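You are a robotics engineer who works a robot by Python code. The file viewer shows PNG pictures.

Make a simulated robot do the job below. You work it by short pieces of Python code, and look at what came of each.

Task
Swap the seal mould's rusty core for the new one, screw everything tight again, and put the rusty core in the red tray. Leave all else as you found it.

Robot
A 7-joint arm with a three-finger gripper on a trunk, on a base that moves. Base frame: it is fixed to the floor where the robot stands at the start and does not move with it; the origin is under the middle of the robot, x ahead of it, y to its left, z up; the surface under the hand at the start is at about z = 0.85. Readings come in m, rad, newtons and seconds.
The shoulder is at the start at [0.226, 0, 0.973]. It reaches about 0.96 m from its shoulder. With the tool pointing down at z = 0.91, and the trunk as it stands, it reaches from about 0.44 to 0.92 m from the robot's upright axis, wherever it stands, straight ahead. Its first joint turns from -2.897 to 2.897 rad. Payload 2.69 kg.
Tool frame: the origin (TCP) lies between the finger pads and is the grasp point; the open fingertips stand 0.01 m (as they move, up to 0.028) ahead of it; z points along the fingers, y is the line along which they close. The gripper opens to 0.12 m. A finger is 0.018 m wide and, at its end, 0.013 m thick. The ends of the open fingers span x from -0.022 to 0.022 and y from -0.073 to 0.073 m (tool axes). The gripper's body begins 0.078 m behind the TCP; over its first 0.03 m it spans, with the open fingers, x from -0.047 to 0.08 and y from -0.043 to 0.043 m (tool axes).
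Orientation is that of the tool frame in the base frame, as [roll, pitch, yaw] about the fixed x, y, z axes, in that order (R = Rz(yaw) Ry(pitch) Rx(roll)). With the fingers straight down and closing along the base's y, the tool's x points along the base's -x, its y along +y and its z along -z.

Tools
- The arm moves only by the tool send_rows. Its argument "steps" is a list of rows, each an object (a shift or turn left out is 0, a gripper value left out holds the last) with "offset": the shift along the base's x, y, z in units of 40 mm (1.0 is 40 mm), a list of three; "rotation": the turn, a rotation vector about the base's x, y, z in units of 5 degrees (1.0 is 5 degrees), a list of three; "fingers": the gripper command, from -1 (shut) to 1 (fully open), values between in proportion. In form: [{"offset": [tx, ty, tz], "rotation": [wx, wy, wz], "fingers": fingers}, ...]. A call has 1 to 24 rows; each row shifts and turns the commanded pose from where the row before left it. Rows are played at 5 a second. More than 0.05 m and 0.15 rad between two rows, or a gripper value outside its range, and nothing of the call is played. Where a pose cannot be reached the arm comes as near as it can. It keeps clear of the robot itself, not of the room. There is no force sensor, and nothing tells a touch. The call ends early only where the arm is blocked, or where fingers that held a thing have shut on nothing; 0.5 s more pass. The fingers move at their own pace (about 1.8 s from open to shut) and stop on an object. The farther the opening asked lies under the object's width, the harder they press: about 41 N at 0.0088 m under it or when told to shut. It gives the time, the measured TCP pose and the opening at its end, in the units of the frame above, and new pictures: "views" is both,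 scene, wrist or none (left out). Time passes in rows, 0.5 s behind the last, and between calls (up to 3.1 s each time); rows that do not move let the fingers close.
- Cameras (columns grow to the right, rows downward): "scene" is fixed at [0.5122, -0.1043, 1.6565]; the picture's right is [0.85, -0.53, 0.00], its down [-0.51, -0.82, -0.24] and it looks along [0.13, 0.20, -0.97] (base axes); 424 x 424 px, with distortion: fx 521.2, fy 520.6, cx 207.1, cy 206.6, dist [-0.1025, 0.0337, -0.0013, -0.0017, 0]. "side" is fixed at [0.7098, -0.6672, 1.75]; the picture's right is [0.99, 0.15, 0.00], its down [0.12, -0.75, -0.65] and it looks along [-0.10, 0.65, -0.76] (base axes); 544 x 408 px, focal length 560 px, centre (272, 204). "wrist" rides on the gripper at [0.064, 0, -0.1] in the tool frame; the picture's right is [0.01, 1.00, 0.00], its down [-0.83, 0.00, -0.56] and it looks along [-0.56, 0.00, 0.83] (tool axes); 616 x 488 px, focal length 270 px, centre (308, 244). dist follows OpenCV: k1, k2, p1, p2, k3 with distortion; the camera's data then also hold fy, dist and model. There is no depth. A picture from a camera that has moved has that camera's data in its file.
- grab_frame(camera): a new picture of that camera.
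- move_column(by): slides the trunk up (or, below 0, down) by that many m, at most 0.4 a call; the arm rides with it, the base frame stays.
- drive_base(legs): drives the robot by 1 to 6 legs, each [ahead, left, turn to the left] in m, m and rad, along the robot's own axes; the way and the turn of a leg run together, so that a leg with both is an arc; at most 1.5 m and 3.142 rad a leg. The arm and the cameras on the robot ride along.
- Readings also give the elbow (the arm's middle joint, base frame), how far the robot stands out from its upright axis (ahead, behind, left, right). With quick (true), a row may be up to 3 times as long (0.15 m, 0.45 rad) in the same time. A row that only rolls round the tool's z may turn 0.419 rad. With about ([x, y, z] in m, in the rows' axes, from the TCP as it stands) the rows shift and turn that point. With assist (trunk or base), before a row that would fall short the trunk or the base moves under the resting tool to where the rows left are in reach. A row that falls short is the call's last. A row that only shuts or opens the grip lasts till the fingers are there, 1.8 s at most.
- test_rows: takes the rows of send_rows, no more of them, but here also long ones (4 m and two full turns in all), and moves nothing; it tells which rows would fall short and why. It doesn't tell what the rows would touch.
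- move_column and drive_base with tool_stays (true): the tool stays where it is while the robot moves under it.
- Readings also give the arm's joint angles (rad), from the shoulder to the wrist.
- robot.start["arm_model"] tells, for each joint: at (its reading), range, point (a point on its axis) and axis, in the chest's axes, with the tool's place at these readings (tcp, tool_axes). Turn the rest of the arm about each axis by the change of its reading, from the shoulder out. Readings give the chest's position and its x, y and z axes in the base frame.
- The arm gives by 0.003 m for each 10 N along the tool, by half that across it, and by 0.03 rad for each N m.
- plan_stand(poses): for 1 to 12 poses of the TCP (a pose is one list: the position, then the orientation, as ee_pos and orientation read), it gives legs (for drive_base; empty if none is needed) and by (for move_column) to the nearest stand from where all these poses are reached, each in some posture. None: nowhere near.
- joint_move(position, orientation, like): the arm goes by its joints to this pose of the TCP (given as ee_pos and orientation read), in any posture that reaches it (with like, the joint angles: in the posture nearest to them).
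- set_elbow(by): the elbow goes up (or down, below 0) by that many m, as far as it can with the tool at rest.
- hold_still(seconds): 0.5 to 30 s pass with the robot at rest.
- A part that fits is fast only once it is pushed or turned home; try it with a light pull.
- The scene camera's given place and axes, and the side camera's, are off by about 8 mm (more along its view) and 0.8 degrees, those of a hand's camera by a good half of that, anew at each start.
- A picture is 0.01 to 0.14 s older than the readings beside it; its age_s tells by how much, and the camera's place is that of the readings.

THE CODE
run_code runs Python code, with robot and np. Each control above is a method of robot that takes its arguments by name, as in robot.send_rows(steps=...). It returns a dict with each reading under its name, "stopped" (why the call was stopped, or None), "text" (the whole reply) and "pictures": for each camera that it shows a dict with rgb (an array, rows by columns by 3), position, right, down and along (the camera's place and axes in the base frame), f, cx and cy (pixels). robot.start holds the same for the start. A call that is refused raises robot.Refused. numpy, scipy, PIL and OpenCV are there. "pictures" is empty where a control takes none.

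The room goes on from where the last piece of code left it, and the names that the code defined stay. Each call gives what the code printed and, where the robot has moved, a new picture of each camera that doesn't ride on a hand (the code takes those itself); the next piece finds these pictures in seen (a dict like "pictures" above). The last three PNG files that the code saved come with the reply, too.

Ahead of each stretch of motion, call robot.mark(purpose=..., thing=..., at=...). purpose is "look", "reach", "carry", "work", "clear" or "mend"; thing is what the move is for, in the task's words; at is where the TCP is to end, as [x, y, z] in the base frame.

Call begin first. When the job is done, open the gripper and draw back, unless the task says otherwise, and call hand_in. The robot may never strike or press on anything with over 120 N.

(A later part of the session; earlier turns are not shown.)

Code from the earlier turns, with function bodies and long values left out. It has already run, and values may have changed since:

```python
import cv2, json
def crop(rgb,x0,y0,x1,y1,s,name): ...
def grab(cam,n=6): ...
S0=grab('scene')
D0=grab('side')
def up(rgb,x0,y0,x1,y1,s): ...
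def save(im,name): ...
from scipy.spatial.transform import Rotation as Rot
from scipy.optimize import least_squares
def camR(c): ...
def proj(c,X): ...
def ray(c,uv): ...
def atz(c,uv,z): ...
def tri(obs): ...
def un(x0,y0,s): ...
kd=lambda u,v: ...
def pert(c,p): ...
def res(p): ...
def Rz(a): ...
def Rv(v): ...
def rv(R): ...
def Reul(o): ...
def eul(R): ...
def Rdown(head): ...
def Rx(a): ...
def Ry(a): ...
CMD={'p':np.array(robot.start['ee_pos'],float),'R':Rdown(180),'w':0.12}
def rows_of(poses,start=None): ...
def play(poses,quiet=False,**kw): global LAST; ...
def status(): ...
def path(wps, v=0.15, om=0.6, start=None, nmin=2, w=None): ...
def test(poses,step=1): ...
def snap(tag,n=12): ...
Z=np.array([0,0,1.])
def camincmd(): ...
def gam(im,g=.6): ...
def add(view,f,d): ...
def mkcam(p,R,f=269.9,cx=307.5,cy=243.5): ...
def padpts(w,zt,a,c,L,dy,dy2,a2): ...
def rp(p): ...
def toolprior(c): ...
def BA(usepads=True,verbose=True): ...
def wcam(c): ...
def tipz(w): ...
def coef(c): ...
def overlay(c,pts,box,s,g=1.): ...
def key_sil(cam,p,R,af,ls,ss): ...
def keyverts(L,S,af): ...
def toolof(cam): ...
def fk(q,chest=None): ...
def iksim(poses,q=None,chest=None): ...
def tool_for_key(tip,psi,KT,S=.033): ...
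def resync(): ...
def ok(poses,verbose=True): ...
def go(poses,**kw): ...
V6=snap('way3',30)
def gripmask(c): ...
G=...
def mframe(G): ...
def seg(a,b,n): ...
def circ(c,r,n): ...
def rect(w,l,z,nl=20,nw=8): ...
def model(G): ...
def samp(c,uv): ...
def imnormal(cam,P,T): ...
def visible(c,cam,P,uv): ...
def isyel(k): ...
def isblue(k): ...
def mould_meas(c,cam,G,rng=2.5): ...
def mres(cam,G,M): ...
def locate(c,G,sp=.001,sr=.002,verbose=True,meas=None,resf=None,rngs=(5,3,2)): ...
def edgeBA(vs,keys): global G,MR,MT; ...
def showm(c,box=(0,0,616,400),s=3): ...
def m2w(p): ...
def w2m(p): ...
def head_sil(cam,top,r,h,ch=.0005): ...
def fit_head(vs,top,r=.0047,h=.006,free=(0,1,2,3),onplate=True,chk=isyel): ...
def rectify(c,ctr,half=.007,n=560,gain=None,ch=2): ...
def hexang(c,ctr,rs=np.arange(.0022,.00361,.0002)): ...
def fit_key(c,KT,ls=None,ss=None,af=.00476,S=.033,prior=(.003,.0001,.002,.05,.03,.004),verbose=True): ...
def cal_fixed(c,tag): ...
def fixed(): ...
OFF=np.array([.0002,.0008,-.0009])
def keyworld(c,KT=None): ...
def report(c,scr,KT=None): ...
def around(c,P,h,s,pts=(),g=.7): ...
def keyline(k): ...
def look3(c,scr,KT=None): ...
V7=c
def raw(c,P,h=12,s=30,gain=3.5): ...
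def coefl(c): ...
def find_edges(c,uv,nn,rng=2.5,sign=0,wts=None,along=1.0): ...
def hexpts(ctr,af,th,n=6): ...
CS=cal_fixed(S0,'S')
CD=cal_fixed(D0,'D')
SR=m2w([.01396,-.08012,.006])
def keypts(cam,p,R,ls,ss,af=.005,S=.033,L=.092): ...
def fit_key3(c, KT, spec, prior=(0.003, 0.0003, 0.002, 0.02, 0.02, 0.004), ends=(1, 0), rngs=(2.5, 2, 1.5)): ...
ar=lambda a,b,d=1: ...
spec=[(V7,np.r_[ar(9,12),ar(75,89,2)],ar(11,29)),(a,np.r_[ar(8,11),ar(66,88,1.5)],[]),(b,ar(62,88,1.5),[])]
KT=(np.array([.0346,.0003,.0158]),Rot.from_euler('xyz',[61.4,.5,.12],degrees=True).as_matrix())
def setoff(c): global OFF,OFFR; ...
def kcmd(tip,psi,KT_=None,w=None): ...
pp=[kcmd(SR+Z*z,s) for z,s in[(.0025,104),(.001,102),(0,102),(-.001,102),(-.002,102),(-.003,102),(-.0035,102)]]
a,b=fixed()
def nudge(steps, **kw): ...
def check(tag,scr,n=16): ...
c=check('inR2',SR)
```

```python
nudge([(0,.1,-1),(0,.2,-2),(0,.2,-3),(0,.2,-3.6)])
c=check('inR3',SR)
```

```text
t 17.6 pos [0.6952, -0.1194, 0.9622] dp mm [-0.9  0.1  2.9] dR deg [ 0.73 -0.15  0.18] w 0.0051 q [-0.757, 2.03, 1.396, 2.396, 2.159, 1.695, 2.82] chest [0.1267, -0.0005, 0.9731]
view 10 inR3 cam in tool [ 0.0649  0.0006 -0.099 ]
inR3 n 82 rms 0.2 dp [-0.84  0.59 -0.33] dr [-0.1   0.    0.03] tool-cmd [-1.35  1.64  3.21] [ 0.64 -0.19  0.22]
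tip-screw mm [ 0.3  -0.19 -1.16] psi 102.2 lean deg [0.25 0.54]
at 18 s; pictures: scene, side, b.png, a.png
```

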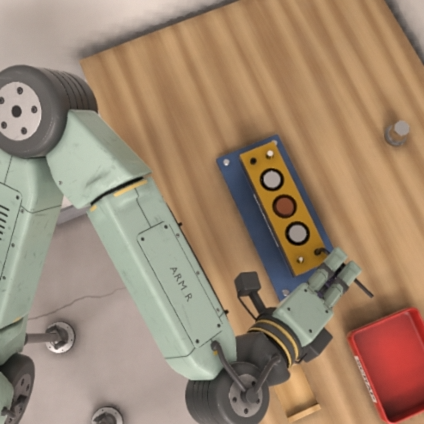

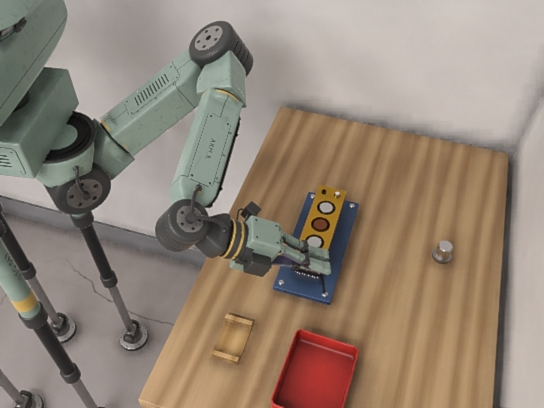

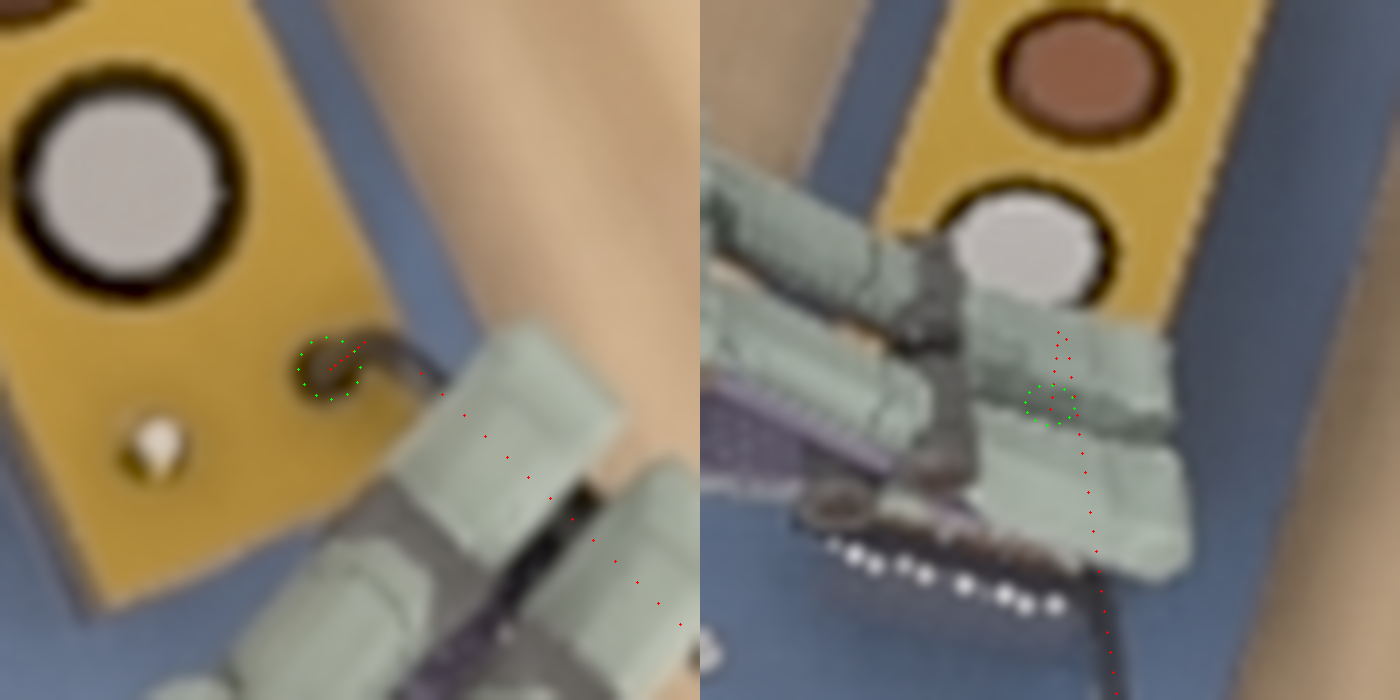

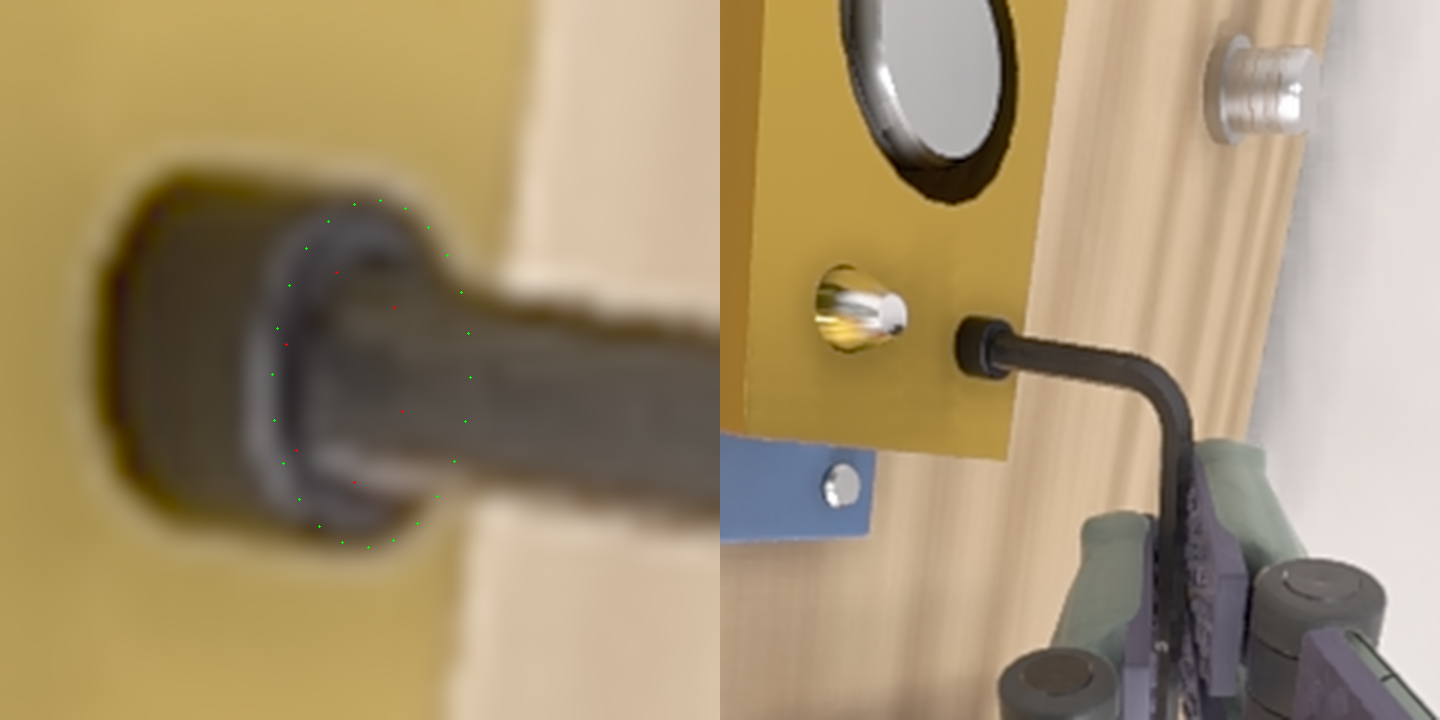

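```python
nudge([(-.15,.1,.4,-1.5),(-.3,.1,.6,-3),(-.3,.1,.6,-4.5),(-.3,.1,.6,-5.5)])
c=check('inR4',SR)
```

```text
t 18.7 pos [0.6917, -0.1179, 0.9623] dp mm [-0.7  0.7  2.4] dR deg [ 0.33 -0.43  0.18] w 0.0051 q [-0.833, 1.998, 1.36, 2.447, 2.197, 1.613, 2.892] chest [0.1267, -0.0005, 0.973]
view 11 inR4 cam in tool [ 0.0644  0.     -0.0996]
inR4 n 82 rms 0.2 dp [-1.12  0.33 -0.26] dr [0.02 0.07 0.  ] tool-cmd [-1.63  1.65  2.63] [ 0.36 -0.4   0.18]
tip-screw mm [-0.1  -0.27 -1.27] psi 96.7 lean deg [0.46 0.26]
at 19 s; pictures: scene, side, b.png, a.png
```

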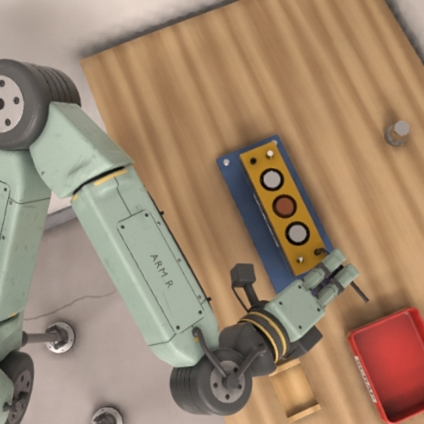

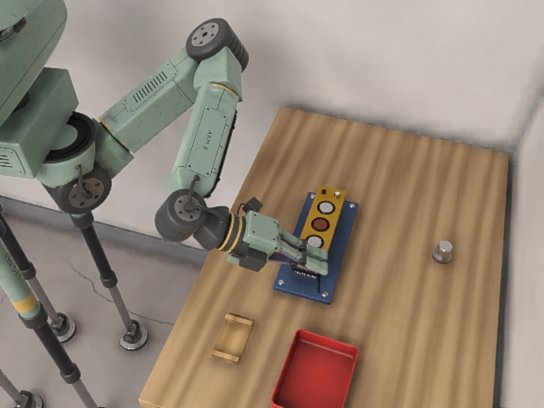

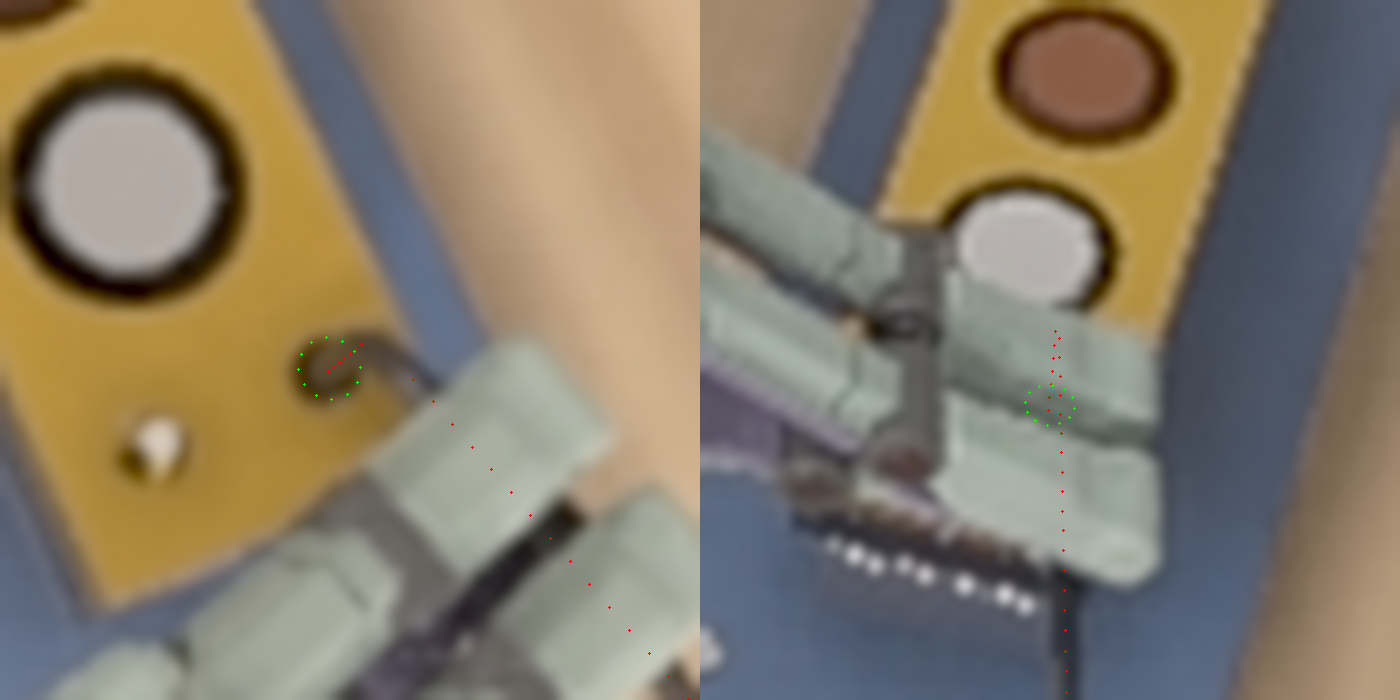

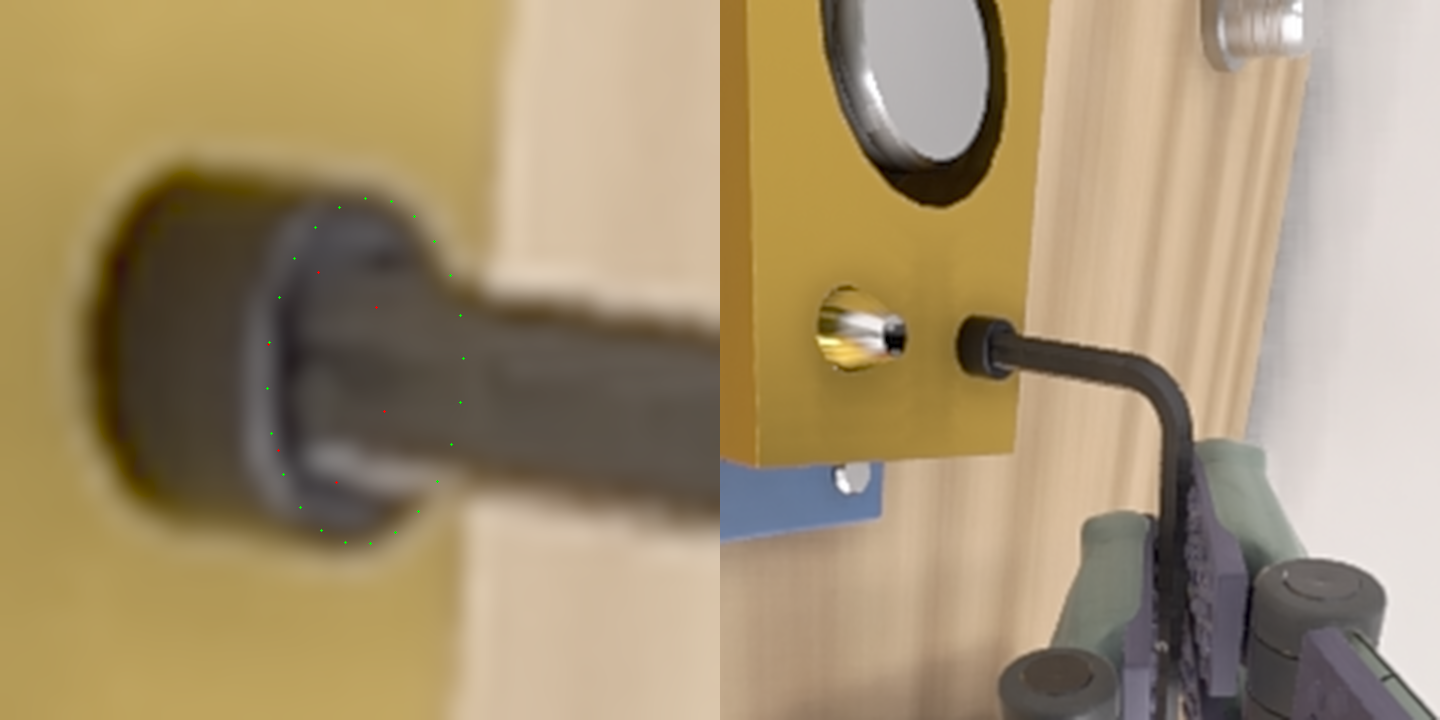

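```python
from scipy.ndimage import gaussian_filter
def render_head(c,top,th,af=.0052,fd=.001,fw=.0008,cone=False,h=12,ss=4,key=None,Rh=.0048,ch=.0006):
    cam=c['cam']; u0,v0=proj(cam,top)[0].round().astype(int)
    t=(np.arange(2*h*ss)+.5)/ss-.5-h; uu,vv=np.meshgrid(u0+t,v0+t)
    d=np.stack([(uu-cam['cx'])/cam['f'],(vv-cam['cy'])/cam['f'],np.ones_like(uu)],-1)@camR(cam).T; d/=-d[...,2:]
    o=cam['position']-top; P0=o[:2]+d[...,:2]*o[2]
    lab=np.full(uu.shape,-1); nrm=np.array([(np.cos(a),np.sin(a)) for a in np.radians(th+30+np.arange(0,360,60))])
    for z in np.r_[np.arange(0,.0016,.0001),np.arange(.0016,.00601,.0004)]:
        P=P0+d[...,:2]*z; r=np.linalg.norm(P,axis=-1); e=P@nrm.T; m=e.max(-1); k=e.argmax(-1); sec=((np.arctan2(P[...,1],P[...,0])/2/np.pi*12)%12).astype(int)
        f=max(0,1-z/fd); hole=((m<af/2)|((r if cone else m)<af/2+fw*f))&(z<.0042)
        hit=(r<Rh-max(0,ch-z))&~hole&(lab<0)
        l=np.zeros_like(lab) if z==0 else np.where(r>.0041,(1 if z<=ch else 13)+sec,(25 if z<=fd else 31)+k if z<.0042 else 37)
        lab[hit]=l[hit]
    lab[lab<0]=38
    return lab,(u0,v0),P0
def hexscan(c,top,ths=np.arange(0,60,4),key=None,sig=.55,rmax=.0037,**kw):
    out=[];h=12;ss=4;ims=[]
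    for th in ths:
        lab,(u0,v0),P0=render_head(c,top,th,**kw)
        Y=(c['f32'][v0-h:v0+h,u0-h:u0+h]@[.299,.587,.114]); use=np.linalg.norm(P0.reshape(2*h,ss,2*h,ss,2).mean((1,3)),axis=-1)<rmax
        if key is not None:
            q=proj(c['cam'],key[0]+np.vstack([keyverts(.092,.033,.0054)[6:],keyverts(.092,.015,.0054)[6:]])@key[1].T)-[u0-h,v0-h]
            m=np.zeros((2*h,2*h),np.uint8); cv2.fillConvexPoly(m,cv2.convexHull((q*16).round().astype(np.int32)),1,shift=4); use&=cv2.dilate(m,np.ones((3,3),np.uint8))==0
        A=np.stack([gaussian_filter((lab==i).astype(float),sig*ss*.8).reshape(2*h,ss,2*h,ss).mean((1,3)) for i in range(39)],-1)
        pri=np.r_[25,[25]*12,[15]*12,[25]*6,[3]*6,8,25.]; w=np.r_[.05,[.1]*24,[.15]*6,[.5]*6,.3,.03]
        x=np.linalg.lstsq(np.vstack([A[use],np.diag(w)]),np.r_[Y[use],w*pri],rcond=None)[0]
        out.append(np.sqrt((((A[use]@x-Y[use])**2).sum()+((w*(x-pri))**2).sum())/use.sum())); ims.append(np.hstack([Y*use,(A@x)*use]))
    out=np.array(out); return out,ims[out.argmin()]
ths=np.arange(0,60,4); print(ths); II=[]
for kw in [dict(),dict(fd=.0005,fw=.0005),dict(af=.005,fd=.0012,fw=.0006),dict(cone=True,fw=.001)]:
    r=[]
    for c,k in((V6,None),(V7,keyworld(V7,KT))):
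        o,im=hexscan(c,SR,key=k,**kw); print(kw,c['tag'],ths[o.argmin()],np.round(o,1)); r.append(im)
    II.append(np.hstack(r))
save(cv2.resize(np.clip(np.vstack(II)*4,0,255).astype(np.uint8),None,fx=12,fy=12,interpolation=cv2.INTER_NEAREST),'a.png')
```

```text
[ 0  4  8 12 16 20 24 28 32 36 40 44 48 52 56]
{} way3 12 [4.3 4.3 4.2 4.2 4.7 4.9 5.  5.1 5.2 5.3 5.1 5.2 4.9 4.6 4.4]
{} hoverR 32 [10.8 10.3 10.   9.5  9.4  9.2  8.7  8.2  8.1  8.6  9.1  9.3  9.6  9.8 10.3]
{'fd': 0.0005, 'fw': 0.0005} way3 4 [4.8 4.7 4.8 4.8 4.9 5.2 5.2 5.4 5.5 5.4 5.6 5.4 5.3 4.9 4.9]
{'fd': 0.0005, 'fw': 0.0005} hoverR 32 [9.8 9.6 9.  8.3 7.6 6.8 6.  5.7 5.7 5.9 6.3 7.2 7.8 8.5 9.2]
{'af': 0.005, 'fd': 0.0012, 'fw': 0.0006} way3 4 [4.4 4.3 4.4 4.7 4.6 5.  5.2 5.3 5.4 5.4 5.3 5.2 4.9 4.7 4.5]
{'af': 0.005, 'fd': 0.0012, 'fw': 0.0006} hoverR 48 [ 9.2  9.   8.9  8.7  8.9  9.2  9.9  9.9 10.  10.   8.3  8.5  8.2  8.6  9. ]
{'cone': True, 'fw': 0.001} way3 12 [4.4 4.3 4.3 4.2 4.5 4.7 4.8 4.8 4.9 5.1 4.9 5.  4.8 4.6 4.4]
{'cone': True, 'fw': 0.001} hoverR 20 [ 9.9  9.6  9.5  9.2  9.1  8.9  9.   9.   9.   9.1  9.3  9.4  9.5  9.8 10. ]
at 19 s; pictures: a.png
```

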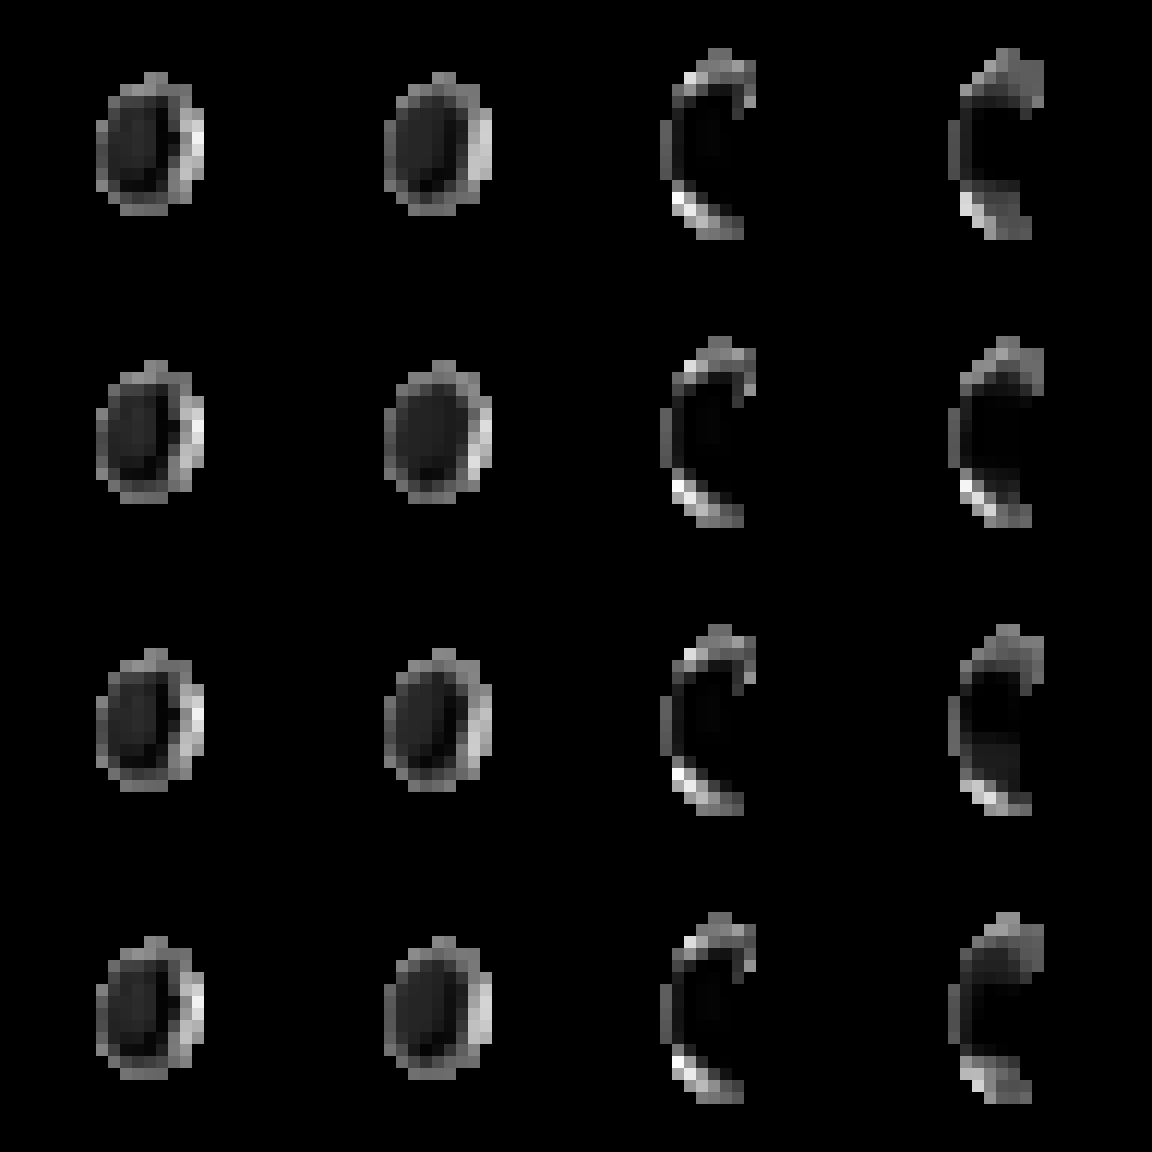

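```python
nudge([(0,.1,0,-1.5),(0,.2,0,-3),(.1,.3,0,-4.5),(.1,.3,0,-5.7)])
c=check('inR5',SR)
```

```text
t 19.9 pos [0.6881, -0.1168, 0.9622] dp mm [-0.8  0.3  2.3] dR deg [ 0.69 -0.4   0.55] w 0.0051 q [-0.904, 1.976, 1.332, 2.484, 2.218, 1.518, 2.971] chest [0.1267, -0.0006, 0.973]
view 12 inR5 cam in tool [ 0.0646  0.0004 -0.0991]
inR5 n 80 rms 0.24 dp [-1.04  0.04 -0.43] dr [-0.1   0.05  0.01] tool-cmd [-1.41  1.06  2.41] [ 0.61 -0.36  0.56]
tip-screw mm [-0.04 -0.28 -1.32] psi 91.4 lean deg [0.41 0.51]
at 20 s; pictures: scene, side, b.png, a.png
```

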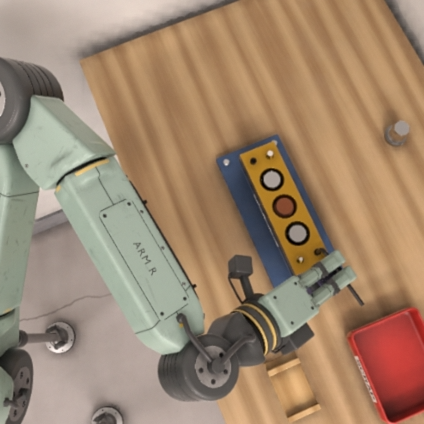

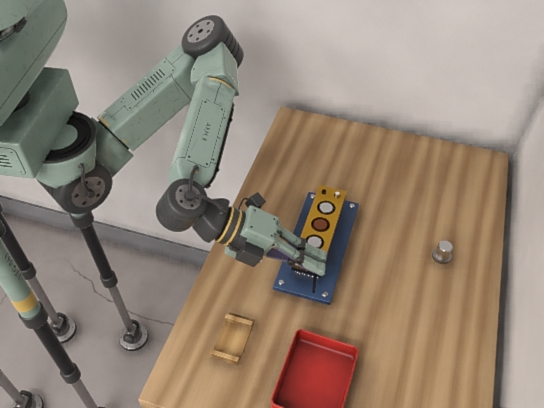

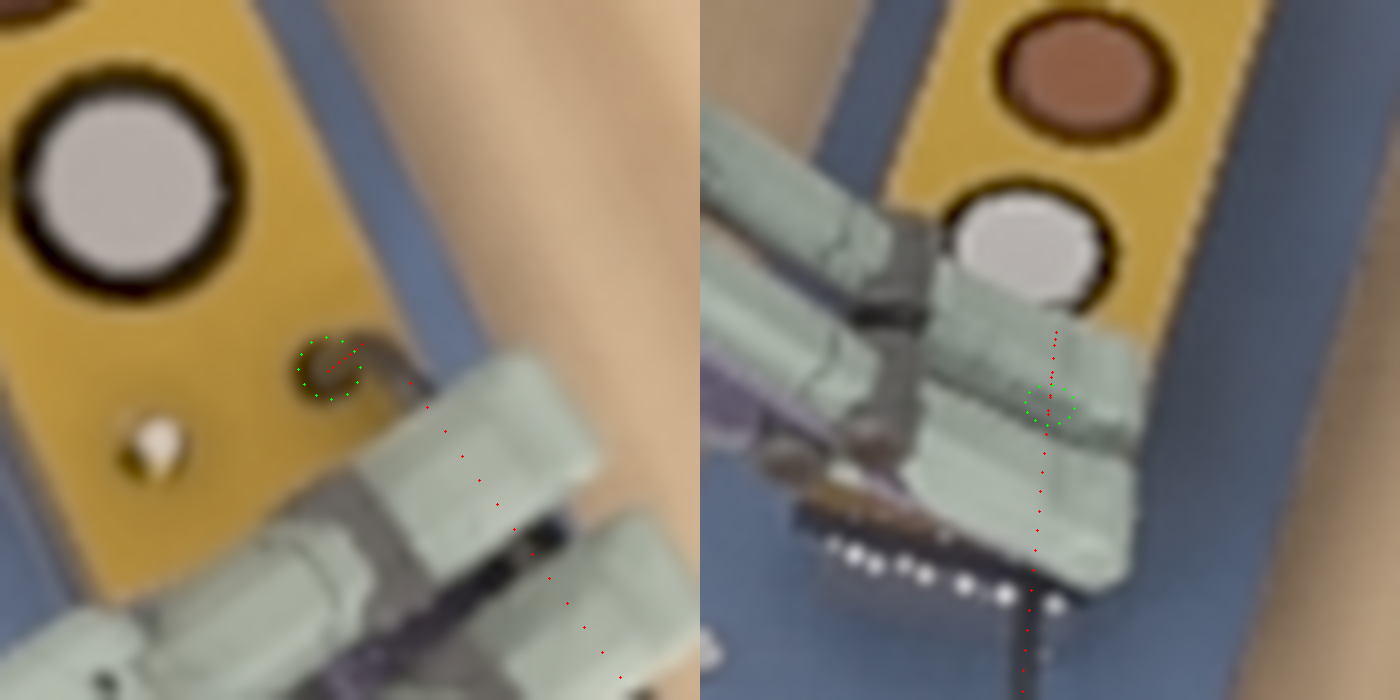

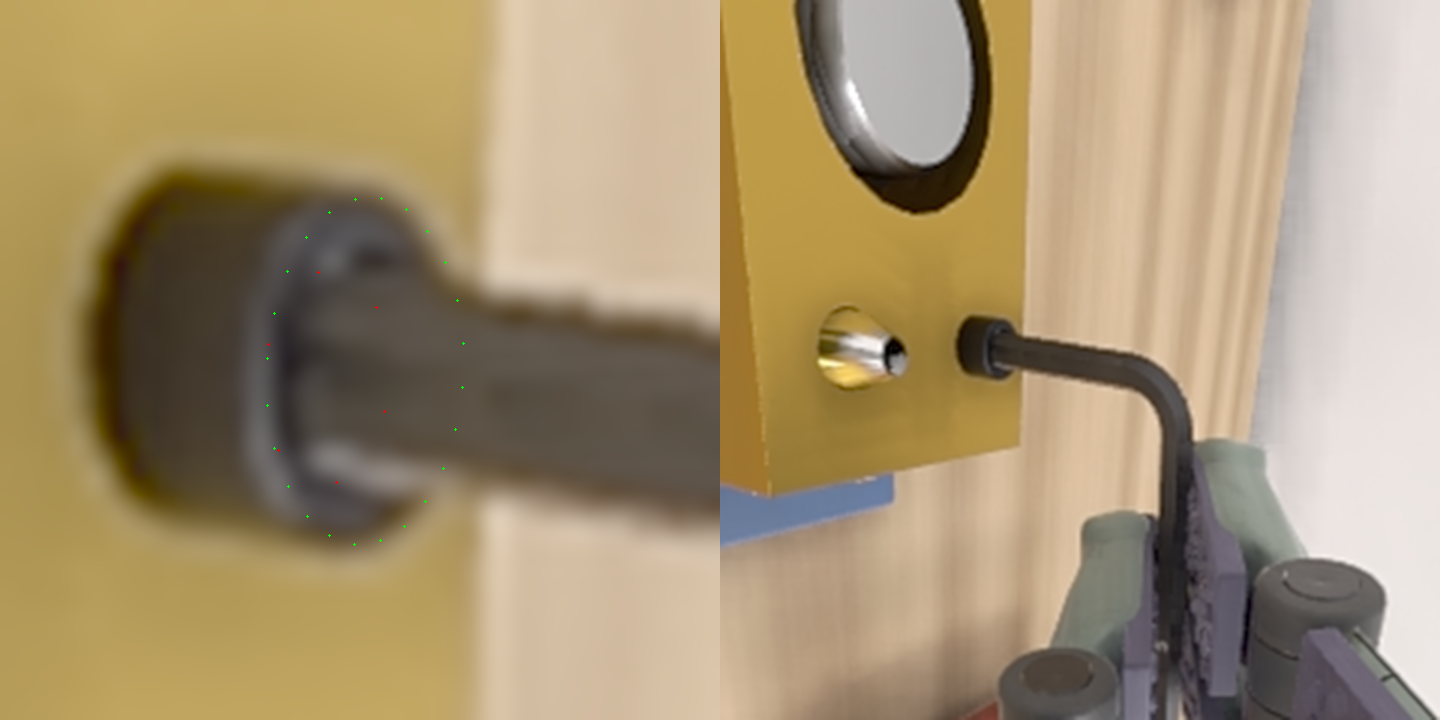

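```python
nudge([(.1,.3,0,2),(.2,.6,0,4),(.2,.9,0,6),(.2,1.0,-.3,7.5)])
c=check('inR6',SR)
```

```text
t 20.9 pos [0.6921, -0.1178, 0.9594] dp mm [-1.7 -0.2 -0.2] dR deg [ 0.57 -0.39 -0.13] w 0.0051 q [-0.815, 2.012, 1.375, 2.436, 2.187, 1.627, 2.868] chest [0.1269, -0.0007, 0.973]
view 13 inR6 cam in tool [ 0.0645  0.0018 -0.0994]
inR6 n 81 rms 0.24 dp [-1.09 -0.03 -0.32] dr [-0.09  0.01 -0.21] tool-cmd [-2.23  0.48  0.62] [ 0.43 -0.3  -0.36]
tip-screw mm [-0.13 -0.19 -3.56] psi 98.0 lean deg [0.36 0.32]
at 21 s; pictures: scene, side, b.png, a.png
```

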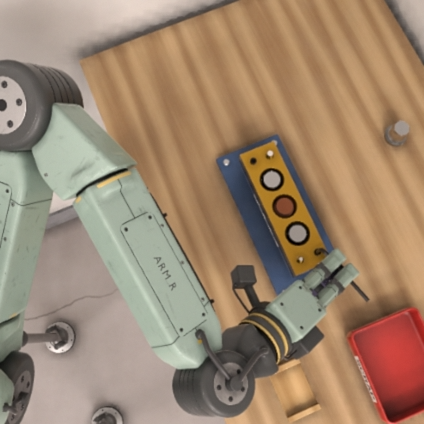

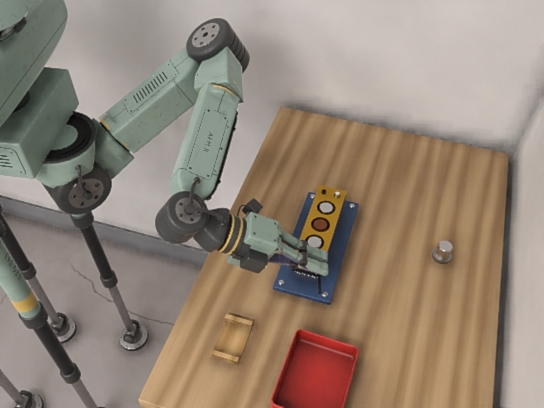

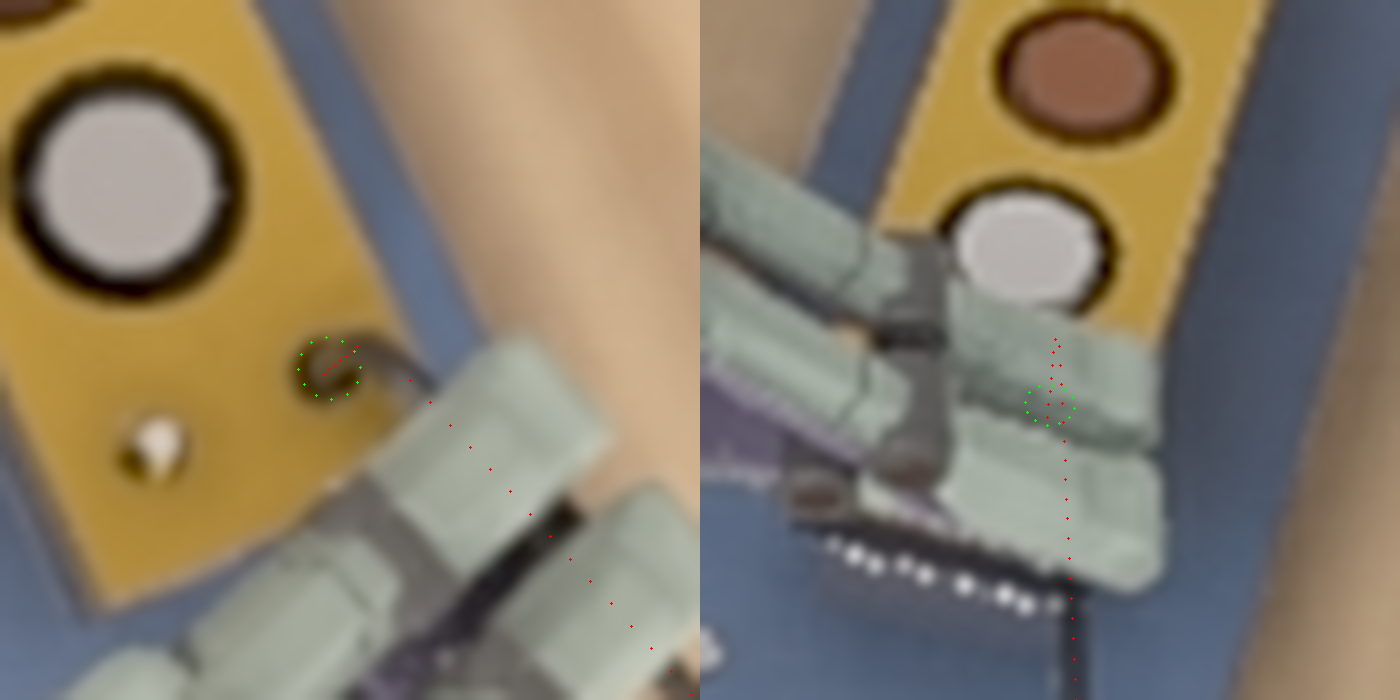

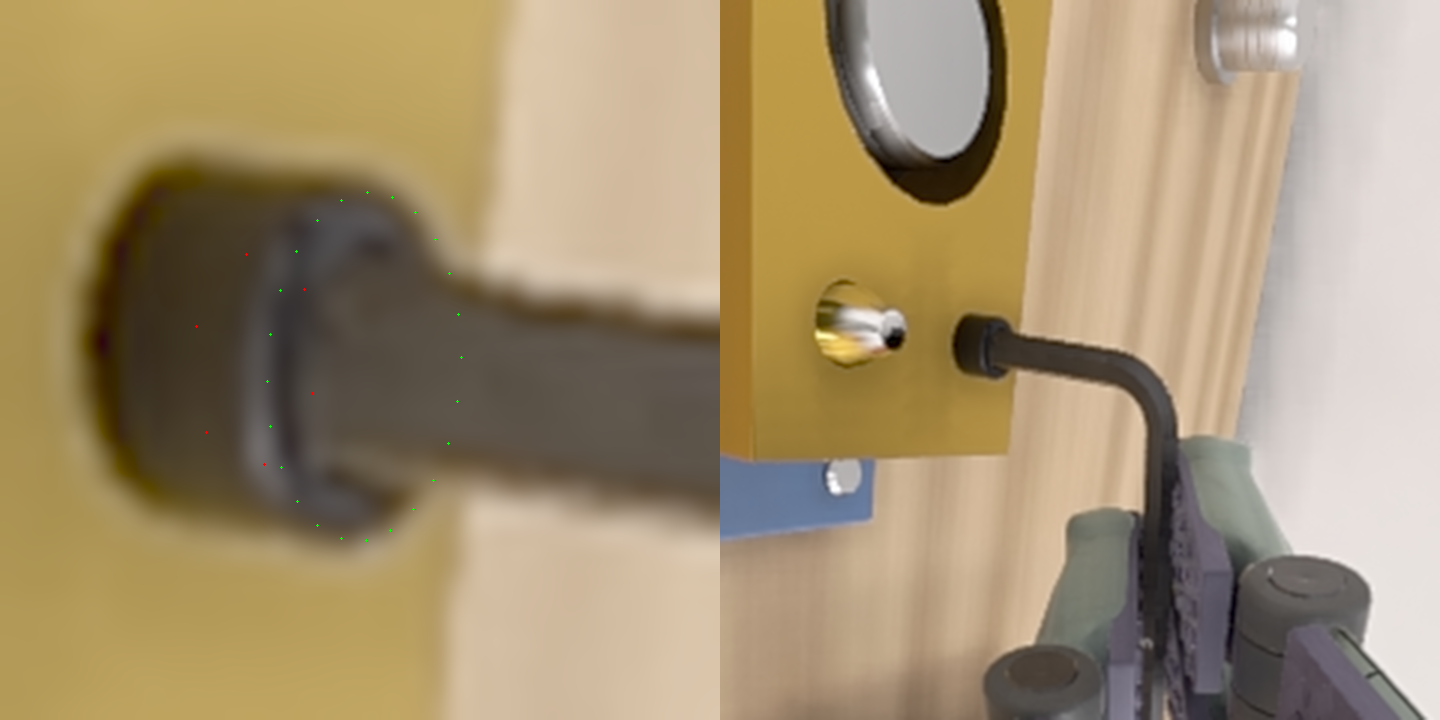

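```python
nudge([(-.3,0,-.8,0),(-.5,0,-1.6,0),(-.5,0,-2.2,0)])
c=check('inR7',SR)
```

```text
t 21.5 pos [0.692, -0.1178, 0.9593] dp mm [-1.3 -0.2  1.9] dR deg [ 0.51 -0.34 -0.19] w 0.0051 q [-0.813, 2.014, 1.377, 2.438, 2.19, 1.627, 2.864] chest [0.1266, -0.0007, 0.9731]
view 14 inR7 cam in tool [ 0.0644  0.0013 -0.0988]
inR7 n 80 rms 0.21 dp [-0.93 -0.06 -0.09] dr [-0.07  0.03  0.02] tool-cmd [-1.48  0.43  2.7 ] [ 0.43 -0.34 -0.22]
tip-screw mm [ 0.05 -0.2  -3.67] psi 98.1 lean deg [0.4  0.33]
at 22 s; pictures: scene, side, b.png, a.png
```

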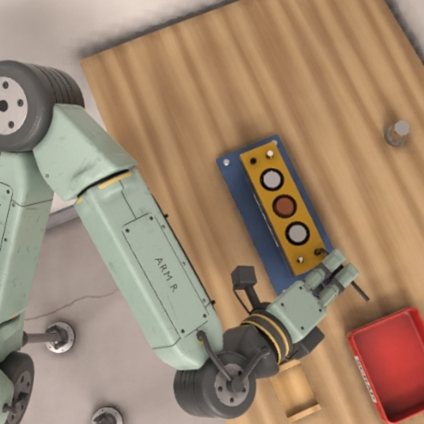

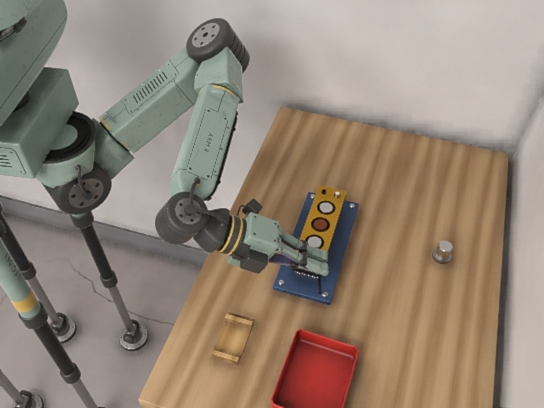

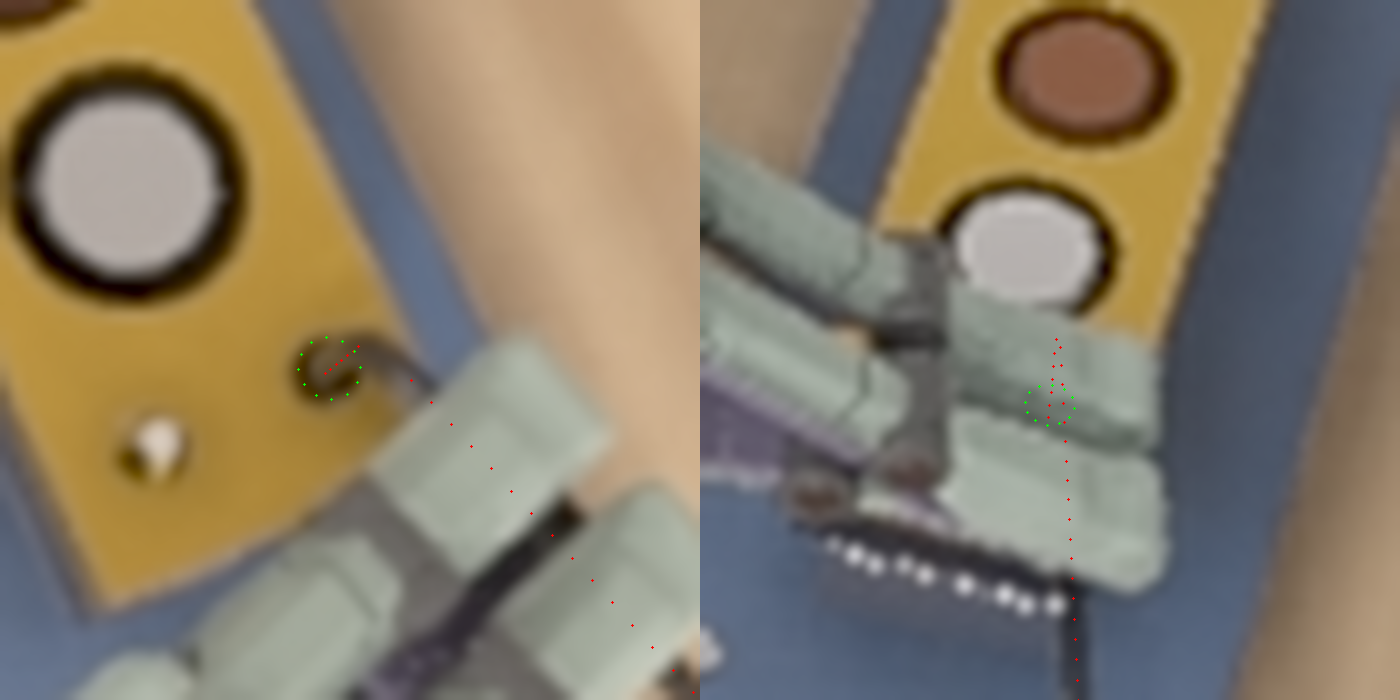

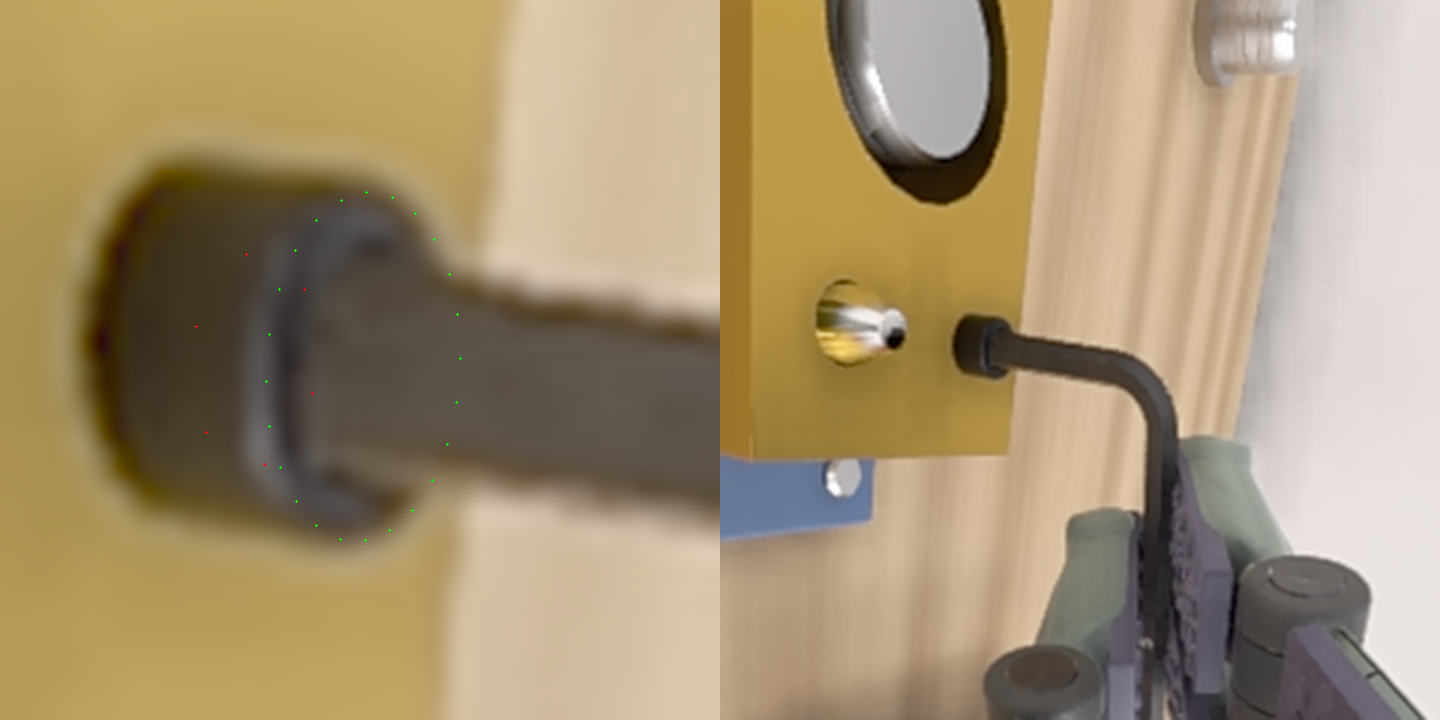

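```python
KT_G1=KT
robot.mark(purpose='reach',thing='hex key, to hold it from above for turning',at=[float(x) for x in tool_for_key(SR-Z*.0037,98,(KT[0],np.eye(3)))[0]])
nudge([(-.3,0,1.5,0),(-.5,0,2.6,0),(-.5,0,2.6,0,.012),(-.5,0,2.6,0,.012)])
c=snap('loose',16); c['KT']=KT; locate(c,G)
a,b=fixed(); k=fit_key3(c,KT,[(c,np.r_[ar(9,14),ar(70,89,2)],ar(11,24)),(a,np.r_[ar(66,88,1.5)],[]),(b,ar(68,88,1.5),[])],prior=(.003,.003,.003,.1,.1,.1),ends=(1,0),rngs=(6,3,2)); report(c,SR); look3(c,SR)
save(overlay(c,[],(200,100,420,330),5,.7),'c.png')
```

```text
t 22.6 pos [0.6943, -0.1167, 0.9592] dp mm [ 1.5  0.9 -0.8] dR deg [ 0.   -0.07  0.15] w 0.0119 q [-0.817, 2.012, 1.374, 2.438, 2.183, 1.628, 2.857] chest [0.127, -0.0006, 0.9729]
view 15 loose cam in tool [ 0.0643 -0.0018 -0.1014]
loose n 83 rms 0.2 dp [-1.8   0.51 -0.28] dr [-0.01  0.09  0.02] tool-cmd [-1.39  1.81 -0.92] [-0.   -0.03  0.16]
key [ 0.0304 -0.0001  0.0132] [44.4921  1.5402  0.4802] tip [ 0.0312 -0.0232  0.0367] [(60, 0.67), (30, 0.46), (28, 0.55)]
tip-screw mm [ 6.69 -1.61 -2.65] psi 99.2 lean deg [16.42  3.34]
at 23 s; pictures: scene, side, b.png, a.png, c.png
```

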